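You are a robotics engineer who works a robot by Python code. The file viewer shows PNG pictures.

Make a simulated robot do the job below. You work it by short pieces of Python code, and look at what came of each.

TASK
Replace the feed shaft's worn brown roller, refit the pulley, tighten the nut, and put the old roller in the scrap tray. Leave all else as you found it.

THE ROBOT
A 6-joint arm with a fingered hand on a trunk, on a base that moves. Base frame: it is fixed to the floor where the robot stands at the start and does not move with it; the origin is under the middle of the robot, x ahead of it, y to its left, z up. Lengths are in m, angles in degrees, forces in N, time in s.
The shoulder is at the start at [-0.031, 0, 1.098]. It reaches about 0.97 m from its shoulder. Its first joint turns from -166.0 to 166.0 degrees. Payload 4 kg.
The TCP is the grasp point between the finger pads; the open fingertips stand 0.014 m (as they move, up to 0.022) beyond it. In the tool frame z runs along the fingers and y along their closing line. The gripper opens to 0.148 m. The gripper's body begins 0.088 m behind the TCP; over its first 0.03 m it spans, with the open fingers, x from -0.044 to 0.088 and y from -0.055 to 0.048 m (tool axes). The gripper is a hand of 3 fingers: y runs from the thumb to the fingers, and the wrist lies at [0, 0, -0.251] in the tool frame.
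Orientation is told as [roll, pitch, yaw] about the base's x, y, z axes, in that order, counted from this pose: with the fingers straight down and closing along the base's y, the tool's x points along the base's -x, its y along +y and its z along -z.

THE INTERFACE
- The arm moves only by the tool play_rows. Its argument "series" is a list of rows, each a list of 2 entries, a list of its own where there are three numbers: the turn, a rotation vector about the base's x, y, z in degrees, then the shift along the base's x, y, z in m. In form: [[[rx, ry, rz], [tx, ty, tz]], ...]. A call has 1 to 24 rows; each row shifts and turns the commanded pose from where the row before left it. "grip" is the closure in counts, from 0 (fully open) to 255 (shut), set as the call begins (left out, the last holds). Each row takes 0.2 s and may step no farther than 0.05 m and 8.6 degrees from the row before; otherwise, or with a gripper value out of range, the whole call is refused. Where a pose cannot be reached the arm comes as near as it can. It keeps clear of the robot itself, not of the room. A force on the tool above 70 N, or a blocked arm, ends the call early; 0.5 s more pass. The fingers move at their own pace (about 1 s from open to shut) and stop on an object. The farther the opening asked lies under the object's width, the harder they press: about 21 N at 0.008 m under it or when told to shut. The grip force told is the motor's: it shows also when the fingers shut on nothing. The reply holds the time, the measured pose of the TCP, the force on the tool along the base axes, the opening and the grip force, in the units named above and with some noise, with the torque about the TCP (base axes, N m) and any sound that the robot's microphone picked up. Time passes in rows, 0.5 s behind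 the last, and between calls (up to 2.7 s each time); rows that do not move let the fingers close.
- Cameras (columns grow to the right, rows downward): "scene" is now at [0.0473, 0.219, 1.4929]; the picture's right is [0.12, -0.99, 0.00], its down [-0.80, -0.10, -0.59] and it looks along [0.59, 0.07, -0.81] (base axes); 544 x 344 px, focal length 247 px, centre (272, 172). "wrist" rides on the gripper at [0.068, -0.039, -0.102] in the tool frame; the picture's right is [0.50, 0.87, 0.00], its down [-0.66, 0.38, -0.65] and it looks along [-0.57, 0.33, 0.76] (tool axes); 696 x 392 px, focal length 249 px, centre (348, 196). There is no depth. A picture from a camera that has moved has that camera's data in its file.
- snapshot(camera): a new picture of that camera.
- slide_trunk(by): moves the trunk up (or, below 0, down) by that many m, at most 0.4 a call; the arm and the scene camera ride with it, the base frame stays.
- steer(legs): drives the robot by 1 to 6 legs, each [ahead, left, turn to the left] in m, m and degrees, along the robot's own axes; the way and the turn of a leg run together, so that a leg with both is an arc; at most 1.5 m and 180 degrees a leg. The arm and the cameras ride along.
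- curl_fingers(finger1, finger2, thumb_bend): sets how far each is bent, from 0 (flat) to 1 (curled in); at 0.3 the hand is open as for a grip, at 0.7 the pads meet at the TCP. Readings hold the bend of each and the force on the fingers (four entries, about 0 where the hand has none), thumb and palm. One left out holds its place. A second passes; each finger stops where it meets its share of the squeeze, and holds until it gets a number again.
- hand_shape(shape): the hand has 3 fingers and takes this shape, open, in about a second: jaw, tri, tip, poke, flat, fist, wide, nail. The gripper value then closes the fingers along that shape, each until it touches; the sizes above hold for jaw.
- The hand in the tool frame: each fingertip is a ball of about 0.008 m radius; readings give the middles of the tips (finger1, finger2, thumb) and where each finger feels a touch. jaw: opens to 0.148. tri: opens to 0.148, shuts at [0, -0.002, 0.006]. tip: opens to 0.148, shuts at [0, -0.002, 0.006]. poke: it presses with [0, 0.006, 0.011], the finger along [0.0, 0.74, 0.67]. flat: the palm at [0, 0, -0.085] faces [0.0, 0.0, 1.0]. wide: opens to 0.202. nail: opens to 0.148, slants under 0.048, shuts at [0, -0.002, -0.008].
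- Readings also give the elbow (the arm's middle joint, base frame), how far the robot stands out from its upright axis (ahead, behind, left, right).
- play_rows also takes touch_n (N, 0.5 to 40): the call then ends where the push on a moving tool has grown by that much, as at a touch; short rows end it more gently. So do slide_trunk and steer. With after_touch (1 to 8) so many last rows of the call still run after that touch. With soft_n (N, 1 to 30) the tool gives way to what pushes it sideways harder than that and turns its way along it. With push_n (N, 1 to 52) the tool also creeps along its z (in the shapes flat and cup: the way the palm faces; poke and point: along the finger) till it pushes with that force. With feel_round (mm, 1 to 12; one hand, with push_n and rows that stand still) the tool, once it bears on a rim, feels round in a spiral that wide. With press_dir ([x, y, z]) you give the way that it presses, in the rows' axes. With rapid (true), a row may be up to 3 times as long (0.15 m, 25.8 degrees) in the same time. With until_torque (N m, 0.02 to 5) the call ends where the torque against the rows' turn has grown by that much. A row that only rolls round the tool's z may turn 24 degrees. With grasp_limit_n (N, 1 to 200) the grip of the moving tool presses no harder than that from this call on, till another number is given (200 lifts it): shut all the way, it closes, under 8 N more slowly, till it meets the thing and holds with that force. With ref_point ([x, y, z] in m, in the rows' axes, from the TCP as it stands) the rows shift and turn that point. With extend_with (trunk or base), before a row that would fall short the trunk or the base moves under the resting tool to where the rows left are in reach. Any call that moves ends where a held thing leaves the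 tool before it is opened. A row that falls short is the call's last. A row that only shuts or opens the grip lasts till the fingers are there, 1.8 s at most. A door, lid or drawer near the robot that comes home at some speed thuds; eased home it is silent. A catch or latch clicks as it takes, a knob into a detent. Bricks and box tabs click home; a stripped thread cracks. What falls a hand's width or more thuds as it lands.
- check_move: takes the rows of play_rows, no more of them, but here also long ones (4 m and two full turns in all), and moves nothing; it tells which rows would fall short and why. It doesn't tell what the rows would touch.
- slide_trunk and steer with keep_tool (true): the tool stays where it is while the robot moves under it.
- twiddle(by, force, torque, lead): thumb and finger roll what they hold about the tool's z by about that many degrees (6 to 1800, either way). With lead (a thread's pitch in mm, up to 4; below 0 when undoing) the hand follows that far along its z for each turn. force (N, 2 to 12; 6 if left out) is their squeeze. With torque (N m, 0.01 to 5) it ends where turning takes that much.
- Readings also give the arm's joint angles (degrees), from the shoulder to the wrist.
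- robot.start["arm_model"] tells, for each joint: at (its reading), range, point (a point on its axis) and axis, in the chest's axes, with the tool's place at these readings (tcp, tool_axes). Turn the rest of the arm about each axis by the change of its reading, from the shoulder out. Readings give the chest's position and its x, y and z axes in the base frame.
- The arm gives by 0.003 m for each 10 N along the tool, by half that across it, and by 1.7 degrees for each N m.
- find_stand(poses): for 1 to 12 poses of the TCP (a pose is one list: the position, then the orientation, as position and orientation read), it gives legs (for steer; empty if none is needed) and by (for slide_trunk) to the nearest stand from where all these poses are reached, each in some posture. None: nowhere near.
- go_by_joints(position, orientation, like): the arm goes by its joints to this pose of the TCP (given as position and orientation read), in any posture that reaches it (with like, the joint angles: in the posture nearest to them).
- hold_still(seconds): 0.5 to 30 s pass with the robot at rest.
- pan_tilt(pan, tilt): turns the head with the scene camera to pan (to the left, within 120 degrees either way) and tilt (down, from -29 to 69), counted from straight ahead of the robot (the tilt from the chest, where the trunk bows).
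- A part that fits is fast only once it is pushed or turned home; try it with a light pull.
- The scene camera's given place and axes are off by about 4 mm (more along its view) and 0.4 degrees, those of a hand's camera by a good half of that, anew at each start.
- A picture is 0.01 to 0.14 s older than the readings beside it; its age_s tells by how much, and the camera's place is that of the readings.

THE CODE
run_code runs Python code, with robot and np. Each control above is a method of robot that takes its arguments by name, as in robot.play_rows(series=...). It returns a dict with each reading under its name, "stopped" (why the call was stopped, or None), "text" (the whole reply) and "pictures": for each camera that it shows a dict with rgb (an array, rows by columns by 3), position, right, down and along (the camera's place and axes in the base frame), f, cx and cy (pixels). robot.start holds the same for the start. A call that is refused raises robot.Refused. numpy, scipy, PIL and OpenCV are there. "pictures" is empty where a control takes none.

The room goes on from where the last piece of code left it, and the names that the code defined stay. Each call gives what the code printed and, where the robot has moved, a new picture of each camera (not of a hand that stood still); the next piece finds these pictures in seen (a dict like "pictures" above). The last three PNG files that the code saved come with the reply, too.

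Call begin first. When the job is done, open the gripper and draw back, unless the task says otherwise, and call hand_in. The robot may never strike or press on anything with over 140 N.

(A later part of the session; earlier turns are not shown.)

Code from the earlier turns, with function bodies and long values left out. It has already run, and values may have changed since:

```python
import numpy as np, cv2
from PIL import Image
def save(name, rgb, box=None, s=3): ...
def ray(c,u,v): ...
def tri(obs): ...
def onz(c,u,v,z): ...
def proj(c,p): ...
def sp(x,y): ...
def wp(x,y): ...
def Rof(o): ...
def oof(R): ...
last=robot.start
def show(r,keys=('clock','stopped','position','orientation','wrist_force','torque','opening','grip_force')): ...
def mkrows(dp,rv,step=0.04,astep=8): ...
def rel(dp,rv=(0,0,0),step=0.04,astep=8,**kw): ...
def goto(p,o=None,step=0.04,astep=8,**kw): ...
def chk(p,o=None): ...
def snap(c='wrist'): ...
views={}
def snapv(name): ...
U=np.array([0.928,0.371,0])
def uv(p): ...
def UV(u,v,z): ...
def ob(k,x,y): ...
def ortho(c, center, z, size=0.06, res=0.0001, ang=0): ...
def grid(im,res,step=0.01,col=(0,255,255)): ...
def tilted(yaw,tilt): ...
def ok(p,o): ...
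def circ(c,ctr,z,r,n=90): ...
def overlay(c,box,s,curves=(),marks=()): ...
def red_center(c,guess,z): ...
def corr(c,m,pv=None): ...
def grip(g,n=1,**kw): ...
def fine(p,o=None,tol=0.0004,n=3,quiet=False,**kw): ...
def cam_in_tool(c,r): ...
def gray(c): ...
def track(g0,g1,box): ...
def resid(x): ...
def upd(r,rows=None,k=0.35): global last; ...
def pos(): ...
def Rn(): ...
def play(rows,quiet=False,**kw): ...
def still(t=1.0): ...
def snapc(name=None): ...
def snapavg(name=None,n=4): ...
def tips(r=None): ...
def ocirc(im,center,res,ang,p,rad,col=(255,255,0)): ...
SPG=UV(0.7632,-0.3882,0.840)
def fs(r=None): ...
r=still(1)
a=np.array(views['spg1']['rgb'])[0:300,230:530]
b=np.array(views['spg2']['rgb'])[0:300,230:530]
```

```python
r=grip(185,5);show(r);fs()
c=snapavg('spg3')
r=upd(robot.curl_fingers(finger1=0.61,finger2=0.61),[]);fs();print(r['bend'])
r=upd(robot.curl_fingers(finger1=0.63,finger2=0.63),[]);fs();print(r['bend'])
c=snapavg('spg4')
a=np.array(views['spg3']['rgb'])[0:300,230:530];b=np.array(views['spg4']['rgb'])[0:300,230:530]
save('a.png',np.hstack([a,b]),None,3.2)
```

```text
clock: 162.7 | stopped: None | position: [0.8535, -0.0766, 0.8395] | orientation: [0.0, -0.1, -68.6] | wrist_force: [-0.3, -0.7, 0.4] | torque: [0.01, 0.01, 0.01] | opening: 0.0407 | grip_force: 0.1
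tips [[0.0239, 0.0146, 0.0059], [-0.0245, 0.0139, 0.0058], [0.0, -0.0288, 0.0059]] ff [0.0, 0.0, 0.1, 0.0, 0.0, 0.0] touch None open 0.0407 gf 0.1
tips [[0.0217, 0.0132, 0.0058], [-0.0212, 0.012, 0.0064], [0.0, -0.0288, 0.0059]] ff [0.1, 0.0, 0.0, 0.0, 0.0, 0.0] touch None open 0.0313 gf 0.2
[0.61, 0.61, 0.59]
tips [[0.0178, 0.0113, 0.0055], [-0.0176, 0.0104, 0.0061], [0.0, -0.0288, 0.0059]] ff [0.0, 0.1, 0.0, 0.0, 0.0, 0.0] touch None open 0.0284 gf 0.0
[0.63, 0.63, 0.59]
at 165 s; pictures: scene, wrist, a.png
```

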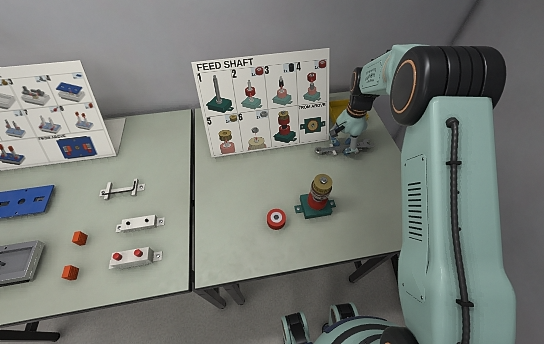

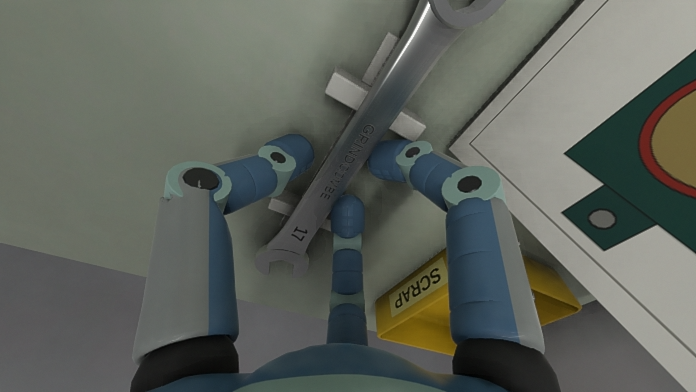

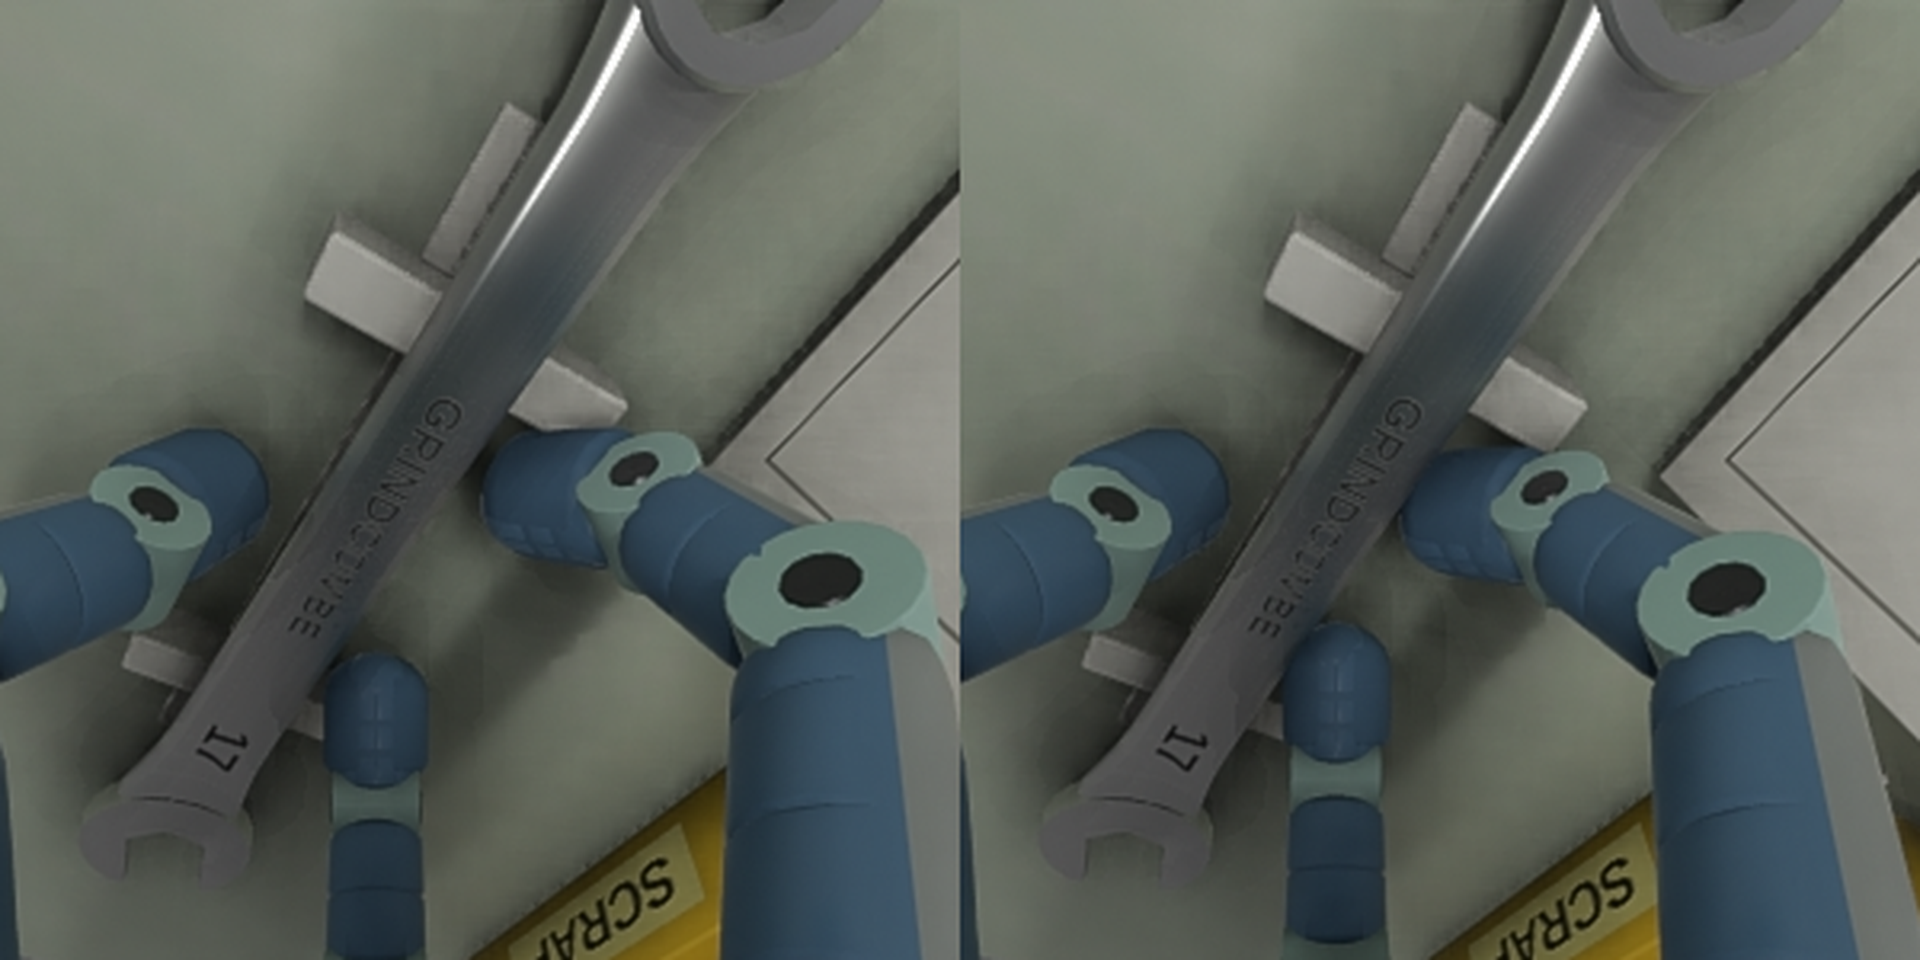

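```python
def curl(**k):
    r=upd(robot.curl_fingers(**k),[]);print(k,r['bend'],r['wrist_force']);fs();return r
for t in (0.62,0.64,0.66,0.70): curl(thumb_bend=t)
c=snapavg('spg5')
a=np.array(views['spg4']['rgb'])[0:300,230:530];b=np.array(views['spg5']['rgb'])[0:300,230:530]
save('a.png',np.hstack([a,b]),None,3.2)
```

```text
{'thumb_bend': 0.62} [0.63, 0.63, 0.62] [-1.0, -0.6, -1.4]
tips [[0.0178, 0.0113, 0.0055], [-0.0176, 0.0104, 0.0061], [0.0005, -0.0234, 0.006]] ff [0.1, 0.0, 0.0, 0.0, 0.4, 0.0] touch [None, None, [-0.0002, -0.0156, 0.0052]] open 0.0231 gf 0.5
{'thumb_bend': 0.64} [0.65, 0.65, 0.6] [0.6, -0.7, 0.1]
tips [[0.0187, 0.0042, 0.0046], [-0.0187, 0.0053, 0.0047], [0.0002, -0.0258, 0.0049]] ff [1.0, 1.2, 0.0, 0.0, 2.0, 0.1] touch [[0.0185, -0.0026, 0.0052], [-0.0187, -0.001, 0.0051], [-0.0002, -0.0202, 0.0054]] open 0.0213 gf 2.1
{'thumb_bend': 0.66} [0.67, 0.66, 0.66] [-0.5, -0.7, 0.3]
tips [[0.014, 0.0044, 0.0043], [-0.0167, 0.0036, 0.0038], [0.0006, -0.0139, 0.0061]] ff [0.4, 0.8, 0.0, 0.0, 1.3, 0.1] touch [[0.0144, -0.002, 0.0034], [-0.0158, -0.0033, 0.0039], [-0.0009, -0.009, 0.001]] open 0.0088 gf 1.5
{'thumb_bend': 0.7} [0.66, 0.67, 0.65] [-0.9, -0.6, 1.0]
tips [[0.0148, 0.0063, 0.0035], [-0.0157, 0.0011, 0.0034], [-0.0002, -0.0133, 0.0037]] ff [0.9, 1.1, 0.0, 0.1, 2.1, 0.0] touch [[0.0162, 0.0, 0.0024], [-0.0141, -0.0053, 0.003], [-0.0009, -0.0091, 0.0038]] open 0.0109 gf 2.0
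at 169 s; pictures: scene, wrist, a.png
```

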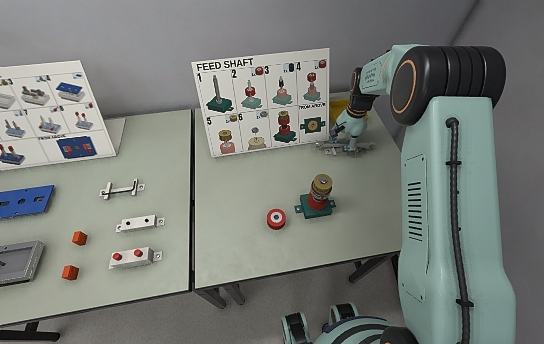

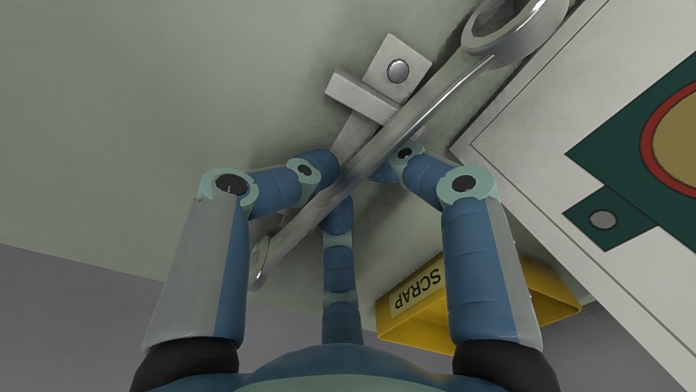

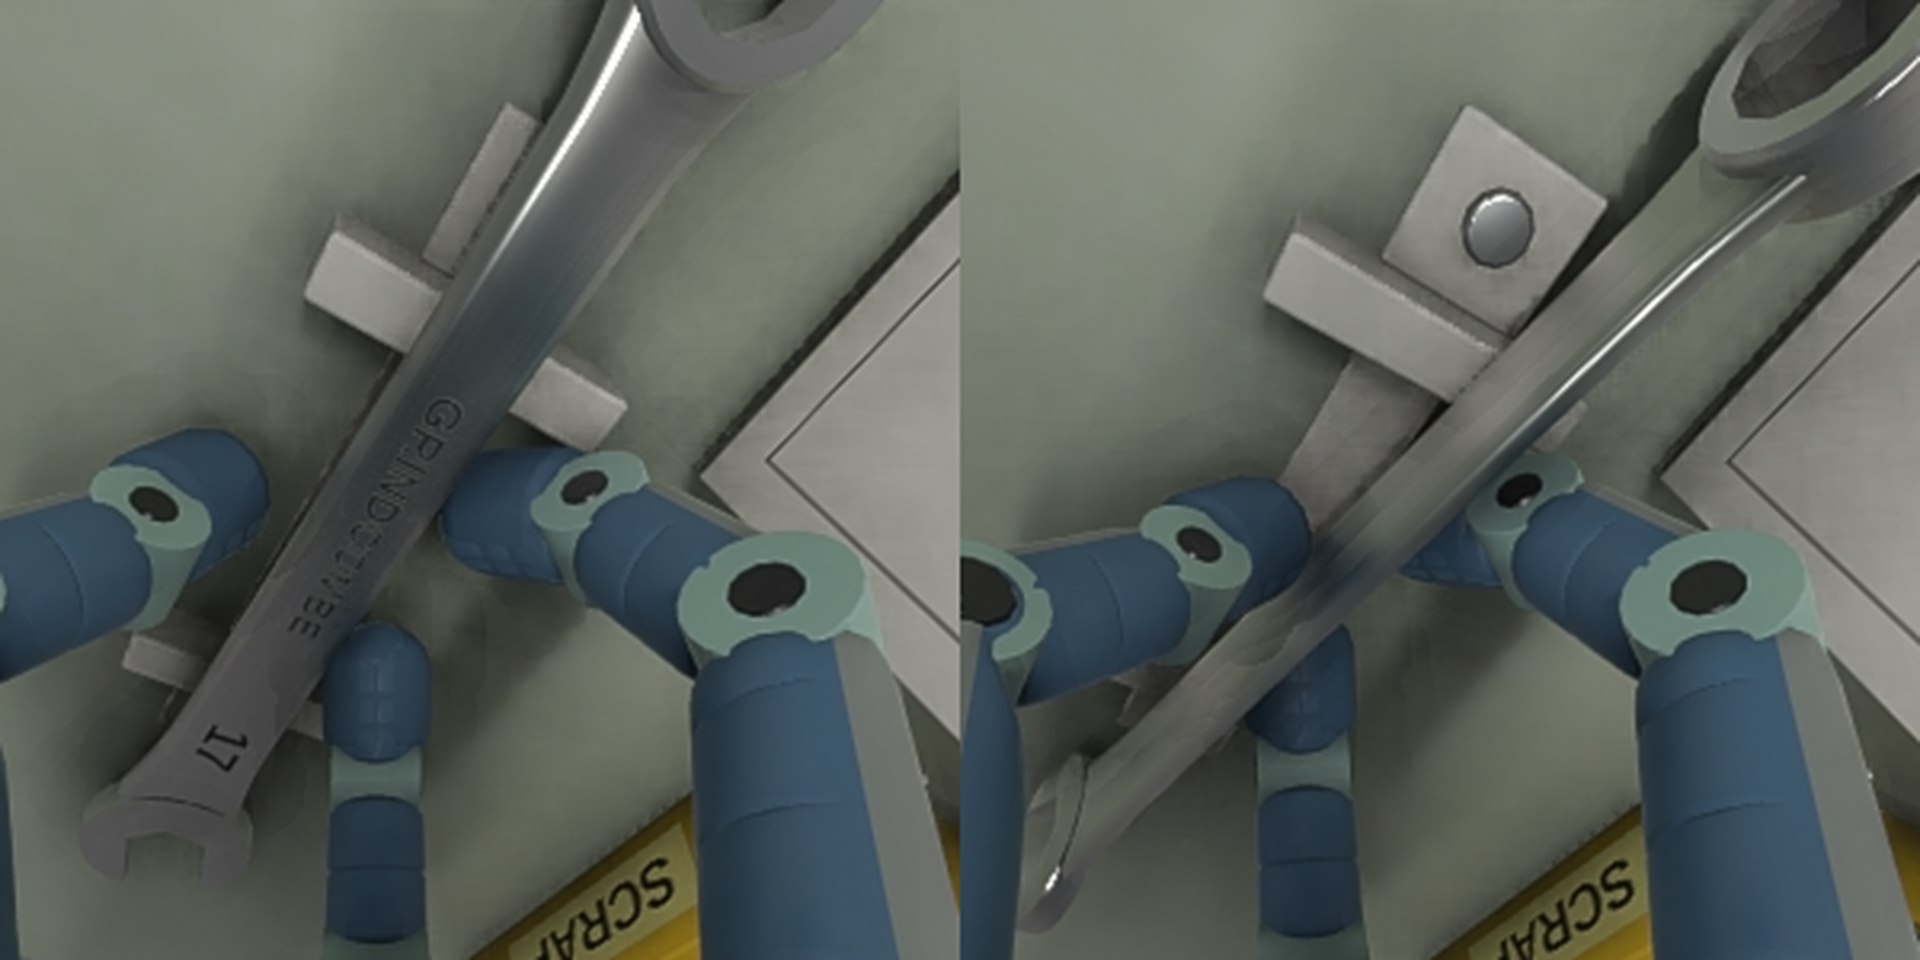

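```python
r=rel(U*0.004,[0,0,10],astep=2);fs()
c=snapavg('spg6')
save('a.png',c['rgb'],(200,0,600,320),4)
save('b.png',snap('scene')['rgb'],(300,110,400,175),12)
```

```text
clock: 170.8 | stopped: None | position: [0.8555, -0.0764, 0.8402] | orientation: [-0.1, 0.1, -58.7] | wrist_force: [-0.4, 0.0, 0.3] | torque: [-0.01, 0.01, -0.04] | opening: 0.0072 | grip_force: 4.0
tips [[0.0126, 0.0062, 0.0023], [-0.0161, 0.0062, 0.0049], [-0.0002, -0.0115, 0.0064]] ff [2.4, 1.2, 0.0, 0.0, 3.8, 0.0] touch [[0.0143, -0.0002, 0.0039], [-0.0156, -0.0007, 0.0051], [-0.0002, -0.0056, 0.005]] open 0.0072 gf 4.0
at 171 s; pictures: scene, wrist, a.png, b.png
```

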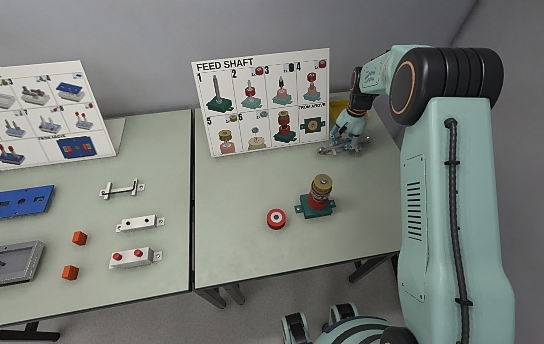

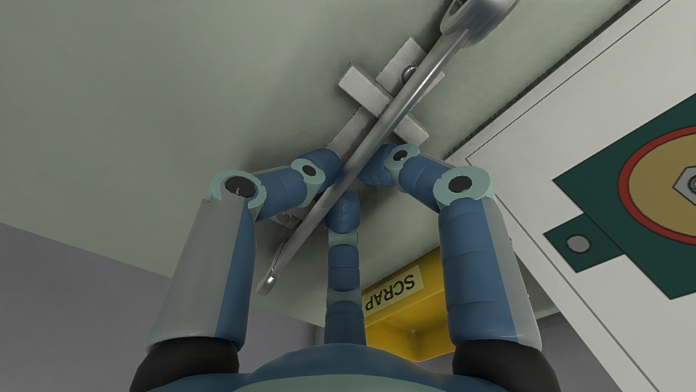

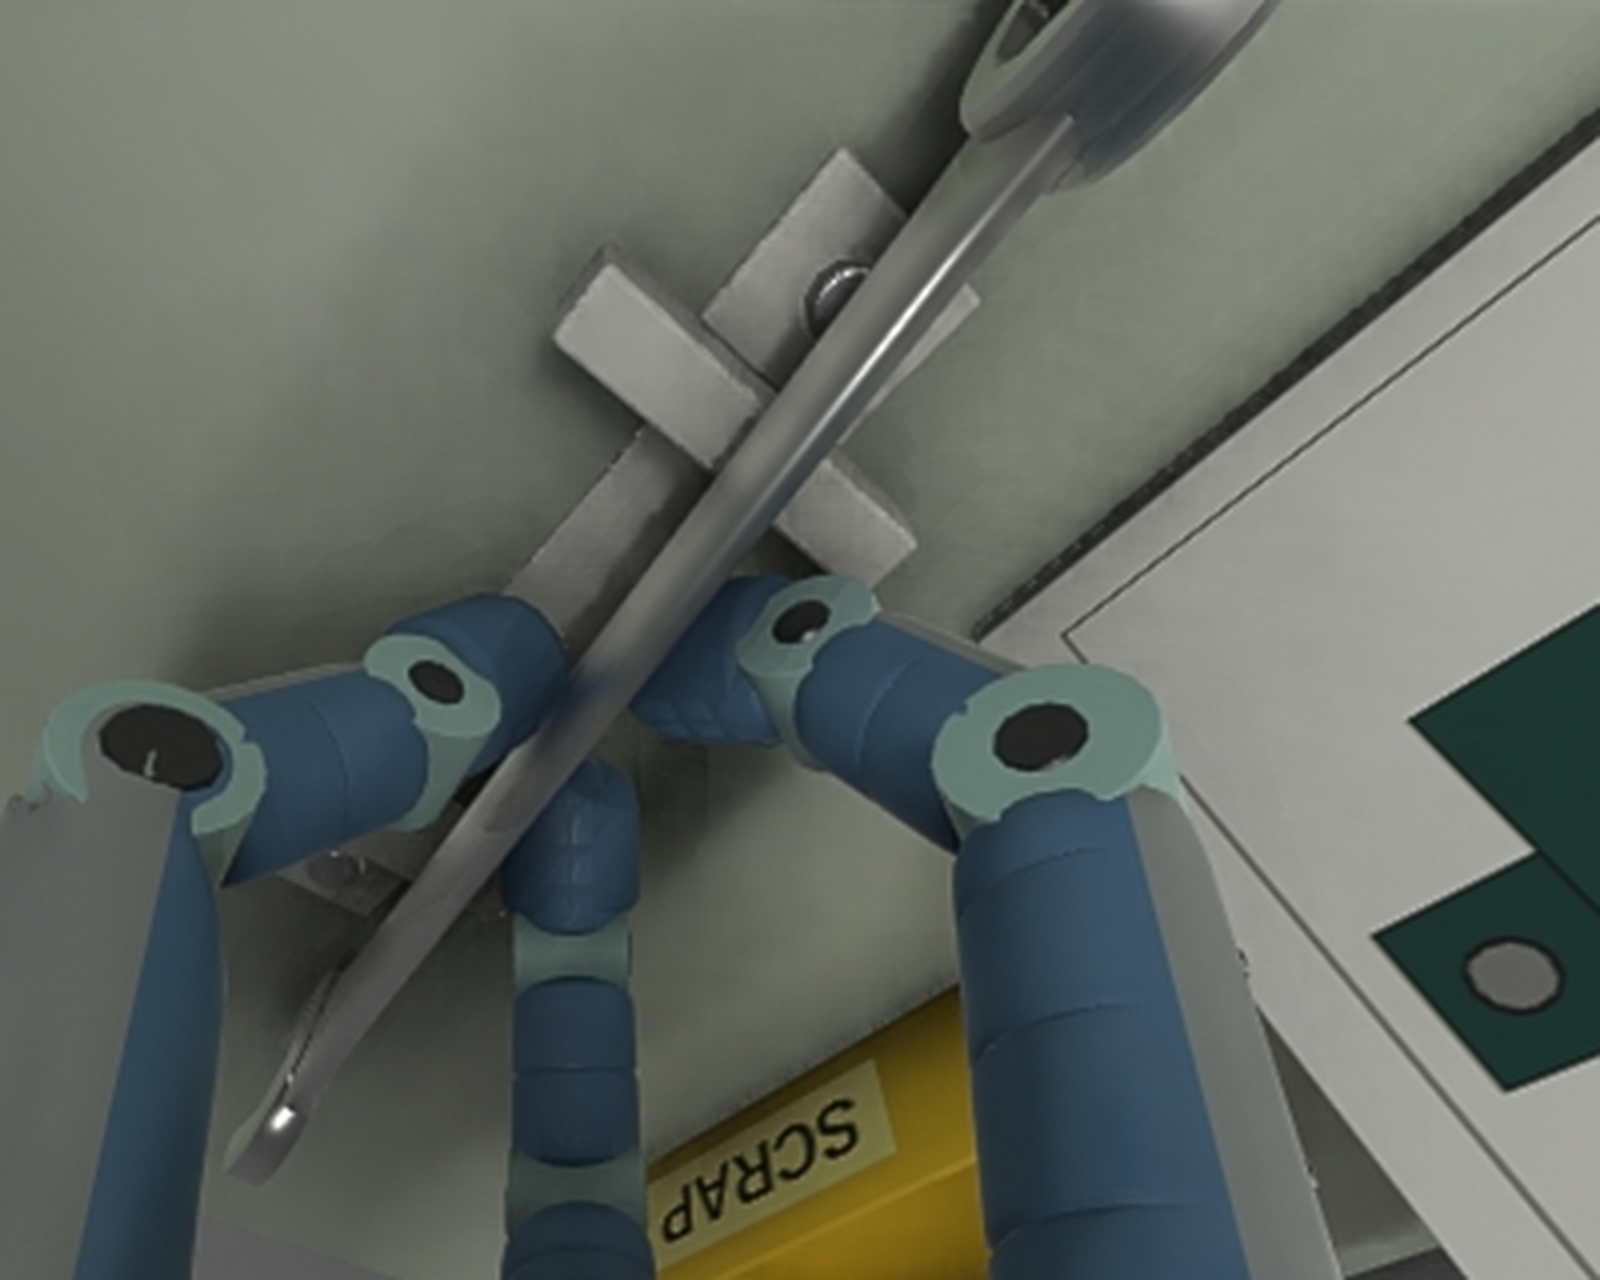

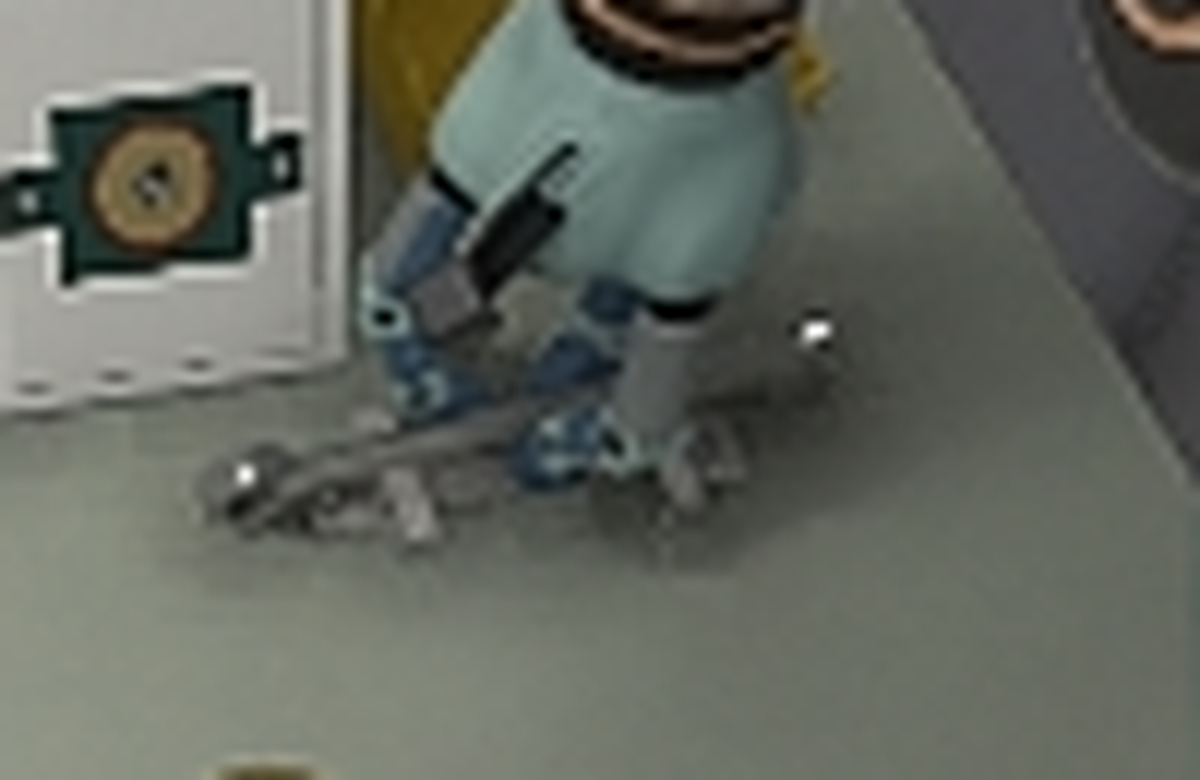

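```python
r=rel(U*0.001,[0,0,-9.6],astep=2);fs()
c1=snapavg('spg7')
curl(thumb_bend=0.52)
still(0.5);fs()
c=snapavg('spg8')
save('a.png',np.hstack([np.array(c1['rgb'])[0:300,230:560],np.array(c['rgb'])[0:300,230:560]]),None,3)
```

```text
clock: 172.0 | stopped: None | position: [0.8584, -0.0741, 0.8407] | orientation: [-0.1, 0.2, -68.0] | wrist_force: [0.3, -0.2, -0.2] | torque: [0.0, 0.04, 0.01] | opening: 0.0055 | grip_force: 4.9
tips [[0.0145, 0.0069, 0.0042], [-0.018, 0.0116, 0.0064], [-0.0006, -0.0082, 0.0054]] ff [3.0, 1.6, 0.1, 0.0, 4.7, 0.0] touch [[0.0138, 0.001, 0.0032], [-0.0215, 0.0063, 0.0026], [0.0008, -0.0021, 0.0039]] open 0.0055 gf 4.9
{'thumb_bend': 0.52} [0.69, 0.65, 0.5] [0.4, -0.1, -0.3]
tips [[0.0128, 0.0047, 0.0031], [-0.0164, 0.0078, 0.0047], [-0.0001, -0.0434, 0.0046]] ff [0.0, 0.0, 0.0, 0.0, 0.0, 0.1] touch None open 0.034 gf 0.0
tips [[0.0128, 0.0047, 0.0031], [-0.0164, 0.0078, 0.0047], [0.0006, -0.0423, 0.006]] ff [0.0, 0.0, 0.0, 0.0, 0.1, 0.1] touch None open 0.0324 gf 0.1
at 174 s; pictures: scene, wrist, a.png
```

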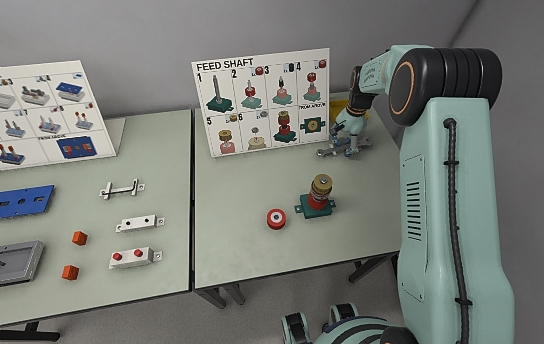

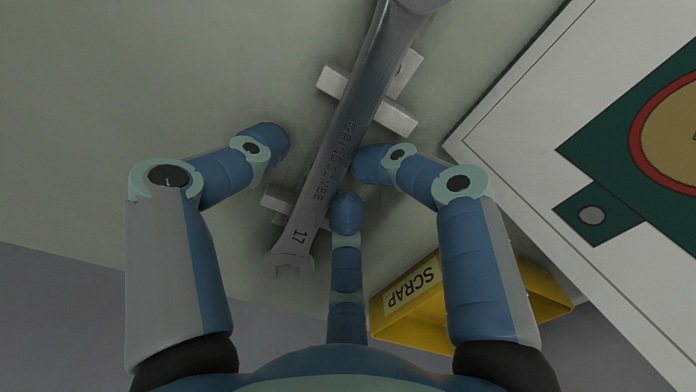

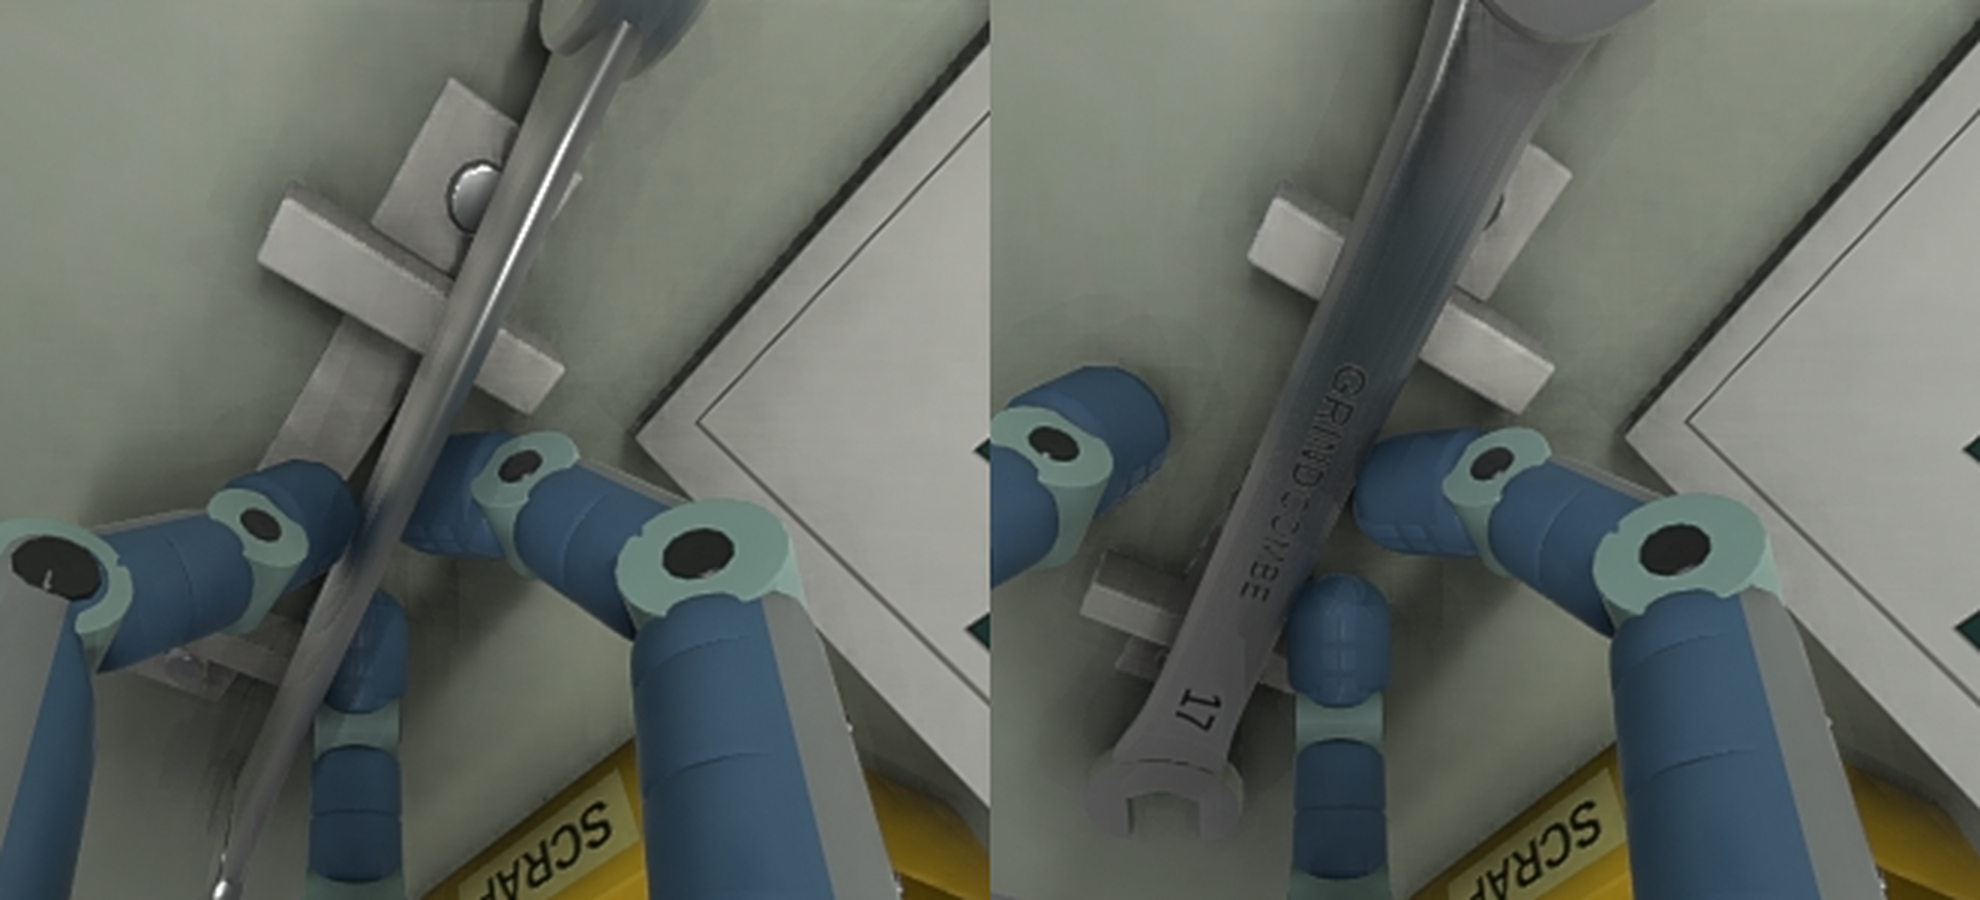

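```python
r=grip(175,3);fs()
rel([0,0,0.05],step=0.01)
upd(robot.hand_shape(shape='tri'));grip(120)
goto(UV(0.745,-0.37,0.90),[0,0,-30]);still(0.5)
c=snapavg('sp9')
Image.fromarray(grid(ortho(c,UV(0.755,-0.39,0),0.838,(0.24,0.08),0.000125,21.8),0.000125)).save('a.png')
grip(165)
goto(UV(0.745,-0.295,0.875),[0,0,-30]);still(0.5)
c=snapavg('sp10')
Image.fromarray(grid(ortho(c,UV(0.755,-0.39,0),0.840,(0.24,0.08),0.000125,21.8),0.000125)).save('b.png')
```

```text
tips [[0.0269, 0.015, 0.0062], [-0.0275, 0.0144, 0.0062], [-0.0002, -0.0315, 0.0059]] ff [0.1, 0.0, 0.0, 0.0, 0.0, 0.1] touch None open 0.0461 gf 0.1
clock: 175.9 | stopped: None | position: [0.8568, -0.0747, 0.8891] | orientation: [-0.1, 0.2, -68.0] | wrist_force: [0.4, -0.4, -0.5] | torque: [-0.04, 0.0, 0.0] | opening: 0.0464 | grip_force: 0.0
clock: 180.3 | stopped: None | position: [0.8283, -0.068, 0.9019] | orientation: [-0.1, -0.3, -30.0] | wrist_force: [0.4, -0.1, -0.9] | torque: [-0.01, -0.02, -0.04] | opening: 0.0776 | grip_force: 0.1
clock: 183.0 | stopped: None | position: [0.8014, 0.0036, 0.8757] | orientation: [-0.1, -0.3, -30.0] | wrist_force: [-0.3, -0.1, -0.2] | torque: [-0.03, 0.02, -0.01] | opening: 0.0532 | grip_force: 0.0
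at 183 s; pictures: scene, wrist, a.png, b.png
```

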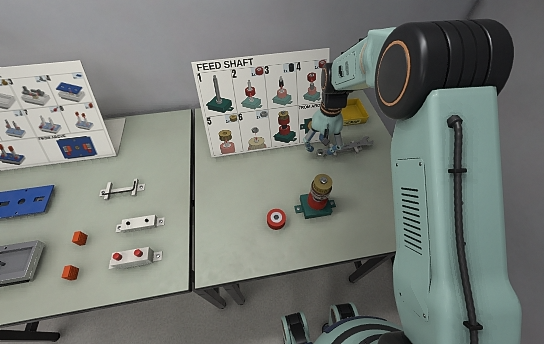

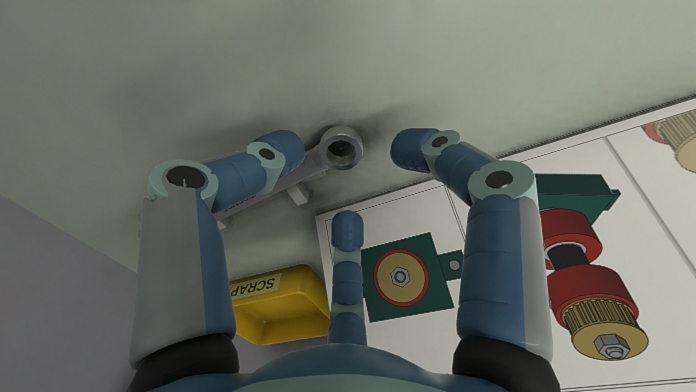

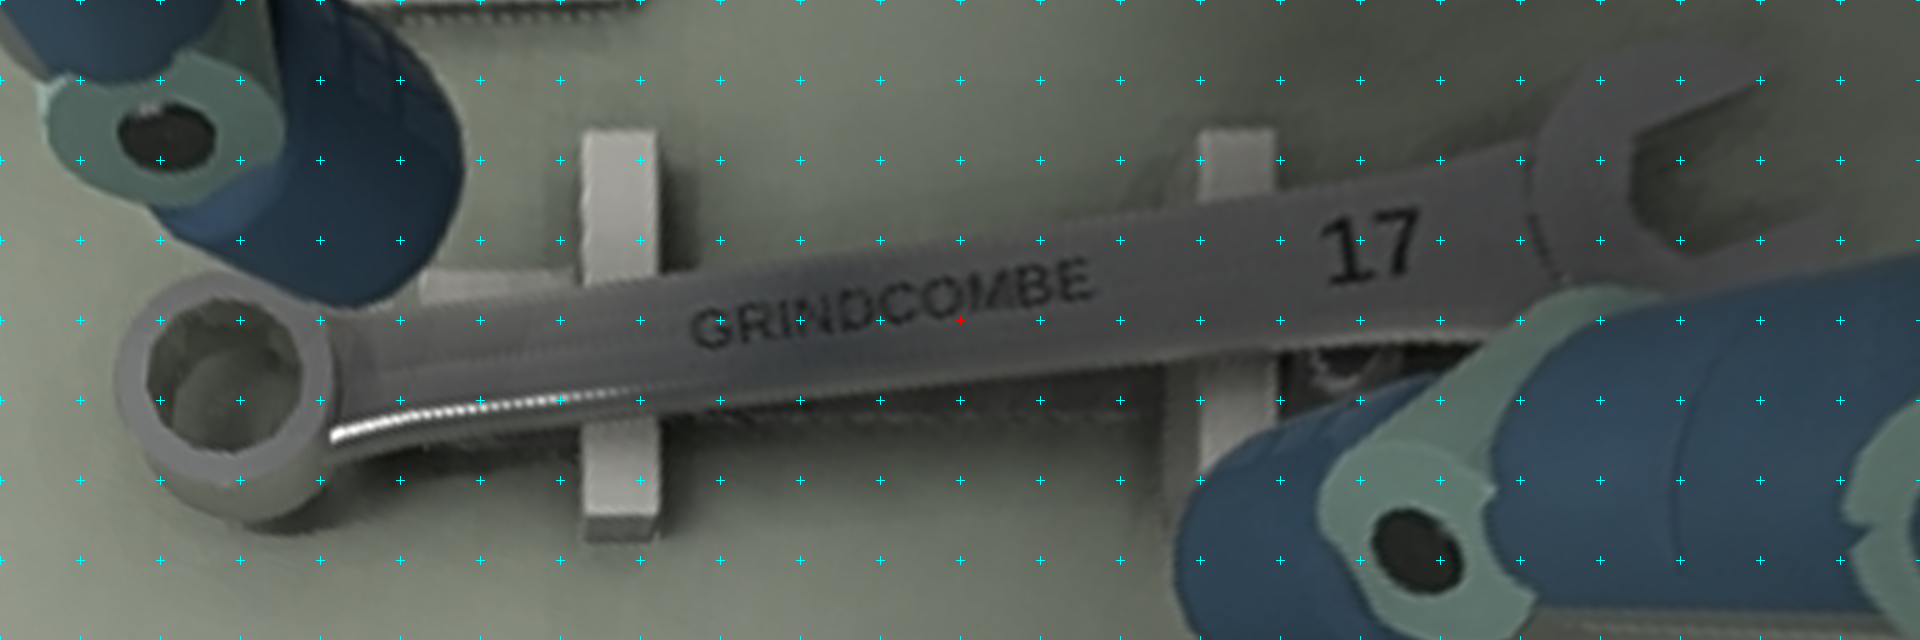

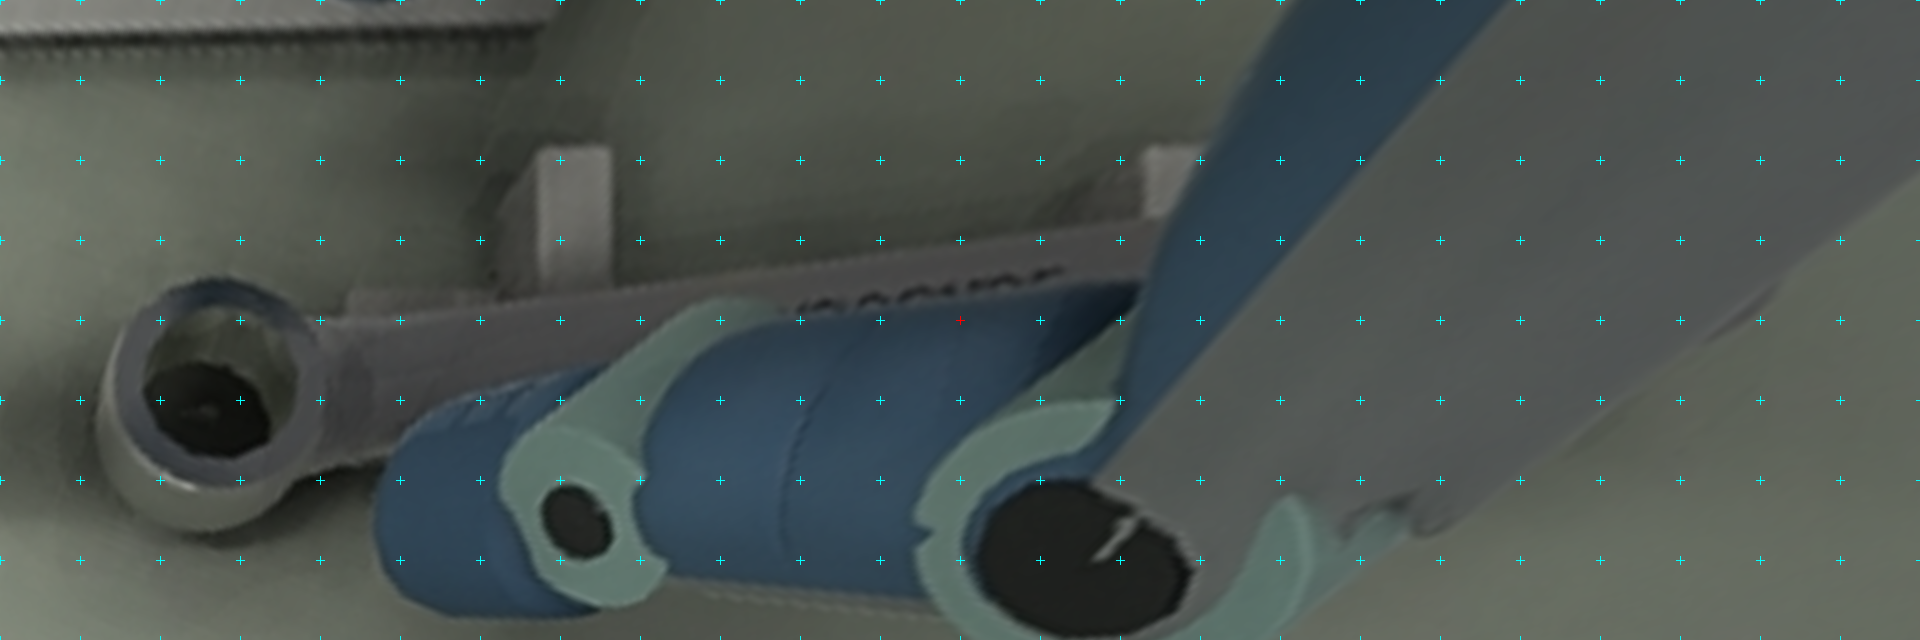

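```python
RG=UV(0.7475,-0.2978,0.840)
goto(RG+[0,0,0.02],[0,0,-30.5],step=0.01)
r=goto(RG,[0,0,-30.5],step=0.003,touch_n=3);fs()
c1=snapavg('rg0')
r=grip(255,6);show(r);fs()
c=snapavg('rg1')
save('a.png',np.hstack([np.array(c1['rgb'])[100:330,100:430],np.array(c['rgb'])[100:330,100:430]]),None,3)
```

```text
clock: 184.3 | stopped: None | position: [0.8048, 0.0007, 0.8606] | orientation: [0.2, 0.0, -30.5] | wrist_force: [0.1, 0.4, 0.4] | torque: [0.01, 0.02, 0.01] | opening: 0.0532 | grip_force: 0.0
clock: 186.0 | stopped: None | position: [0.8048, 0.001, 0.8386] | orientation: [-0.1, 0.0, -30.4] | wrist_force: [0.1, -0.8, 0.6] | torque: [-0.01, 0.05, 0.02] | opening: 0.0532 | grip_force: 0.0
tips [[0.0285, 0.0172, 0.0068], [-0.0293, 0.0172, 0.0057], [-0.0001, -0.0338, 0.0051]] ff [0.0, 0.0, 0.1, 0.0, 0.0, 0.0] touch None open 0.0532 gf 0.0
clock: 188.7 | stopped: stopped in row 4: the held thing left the tool; the commanded pose is now the measured one | position: [0.8048, 0.001, 0.8388] | orientation: [0.0, 0.0, -30.5] | wrist_force: [-0.2, -0.3, 0.4] | torque: [0.01, 0.02, -0.02] | opening: 0.0093 | grip_force: 0.0
tips [[0.0095, 0.0054, 0.0053], [-0.0101, 0.0058, 0.0067], [0.0005, -0.0134, 0.0064]] ff [0.1, 0.1, 0.0, 0.0, 0.1, 0.0] touch None open 0.0093 gf 0.0
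at 189 s; pictures: scene, wrist, a.png
```

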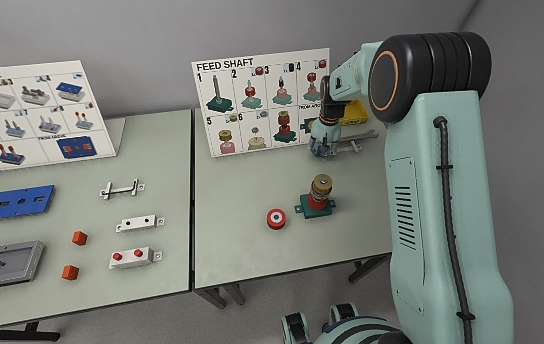

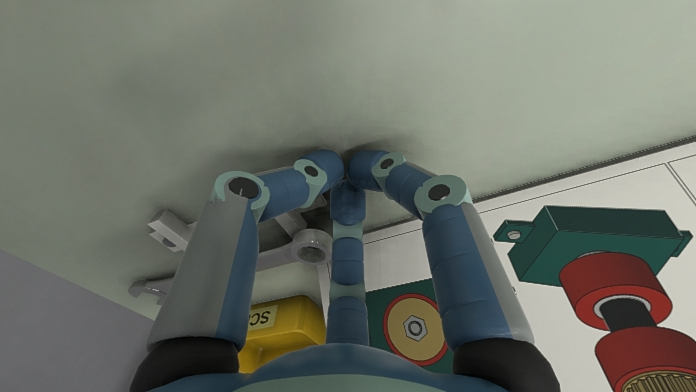

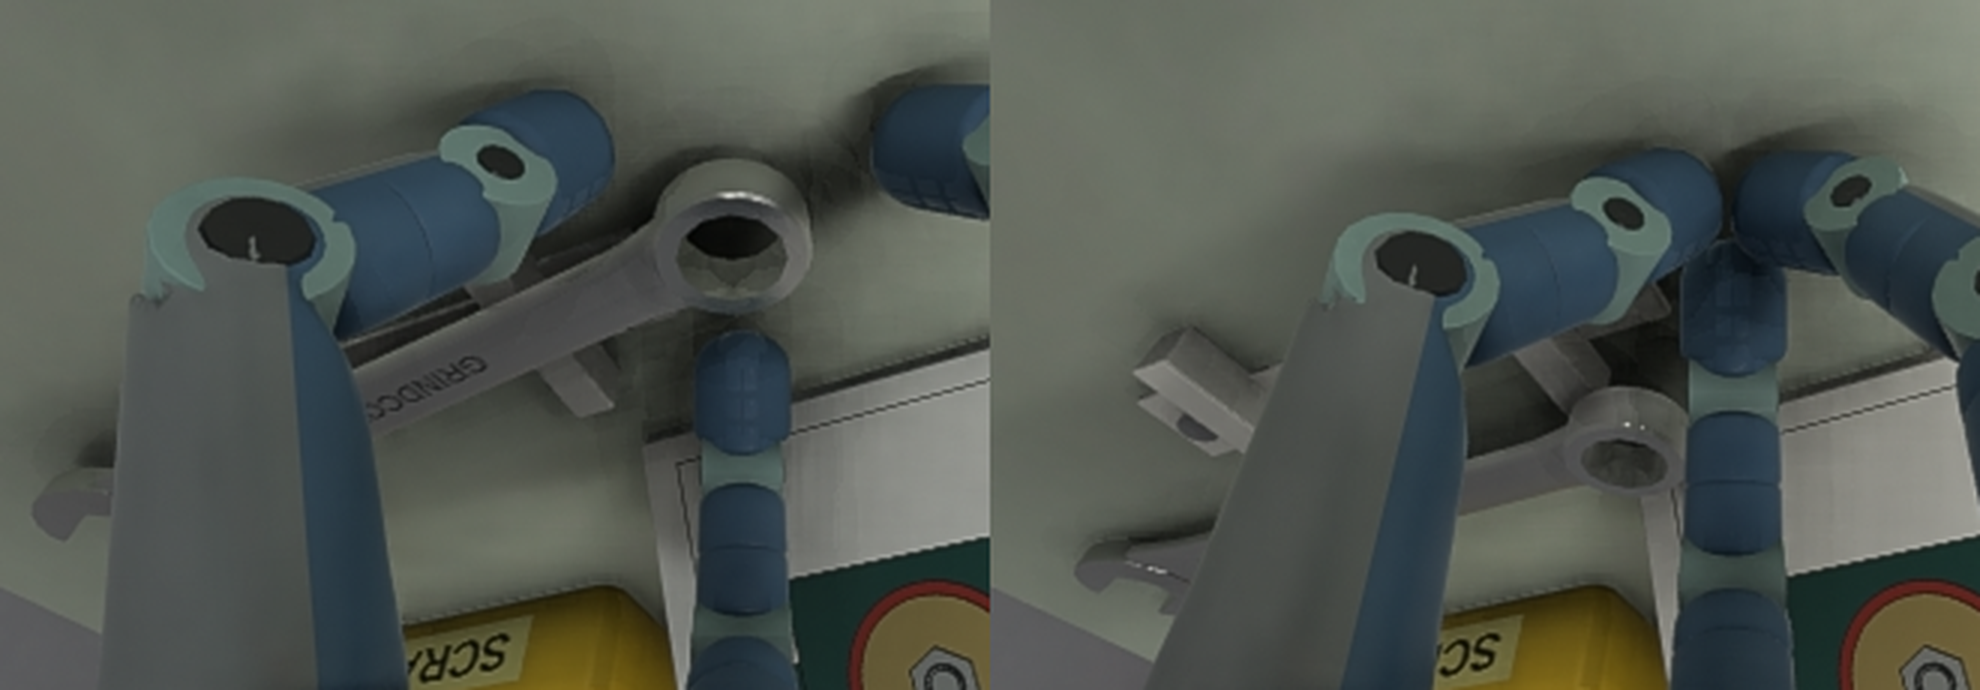

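```python
print(r['text'])
rel([0,0,0.06],step=0.015); grip(60)
goto(UV(0.75,-0.42,0.92),[0,0,-8]);still(0.5)
c=snapavg('sp11')
Image.fromarray(grid(ortho(c,UV(0.79,-0.42,0),0.828,(0.28,0.14),0.00015,21.8),0.00015)).save('a.png')
save('b.png',c['rgb'],(180,120,520,320),5)
```

```text
clock: 188.7
position: [0.8048, 0.001, 0.8388]
orientation: [0.0, 0.0, -30.5]
wrist_force: [-0.2, -0.3, 0.4]
mean force: [0.15, 0.13, 0.05]
torque: [0.01, 0.02, -0.02]
opening: 0.0093
grip_force: 0.0
shape: tri
bend: [0.69, 0.68, 0.67]
finger forces: [0.1, 0.1, 0.0, 0.0, 0.1, 0.0]
fingertips: [[0.0095, 0.0054, 0.0053], [-0.0101, 0.0058, 0.0067], [0.0005, -0.0134, 0.0064]]
joint angles: [5.8, 41.5, 0.0, 84.9, 1.3, 44.8, -44.3]
elbow: [0.5449, -0.07, 1.3092]
joints allow a turn about the tool's z of: [210.0, -120.0]
trunk travel left (down, up): [-0.25, 0.067]
robot x, y, heading: [0.2741, -0.1434, 21.7]
stands out: [0.604, 0.293, 0.345, 0.26]
chest position: [0.2168, -0.1707, 1.1025]
chest axes: [[0.9178, 0.3658, -0.1542], [-0.3702, 0.929, 0.0], [0.1432, 0.0571, 0.988]]
head pan, tilt: [-9.9, 55.1]
stopped in row 4: the held thing left the tool; the commanded pose is now the measured one
clock: 190.1 | stopped: None | position: [0.8038, 0.001, 0.9002] | orientation: [0.1, 0.0, -30.5] | wrist_force: [0.4, -0.1, -0.1] | torque: [0.0, -0.03, 0.0] | opening: 0.0001 | grip_force: 21.3
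clock: 192.8 | stopped: None | position: [0.8522, -0.1106, 0.92] | orientation: [0.1, 0.1, -7.8] | wrist_force: [-0.3, -0.2, 0.4] | torque: [-0.01, -0.01, 0.0] | opening: 0.1127 | grip_force: 0.0
at 193 s; pictures: scene, wrist, a.png, b.png
```

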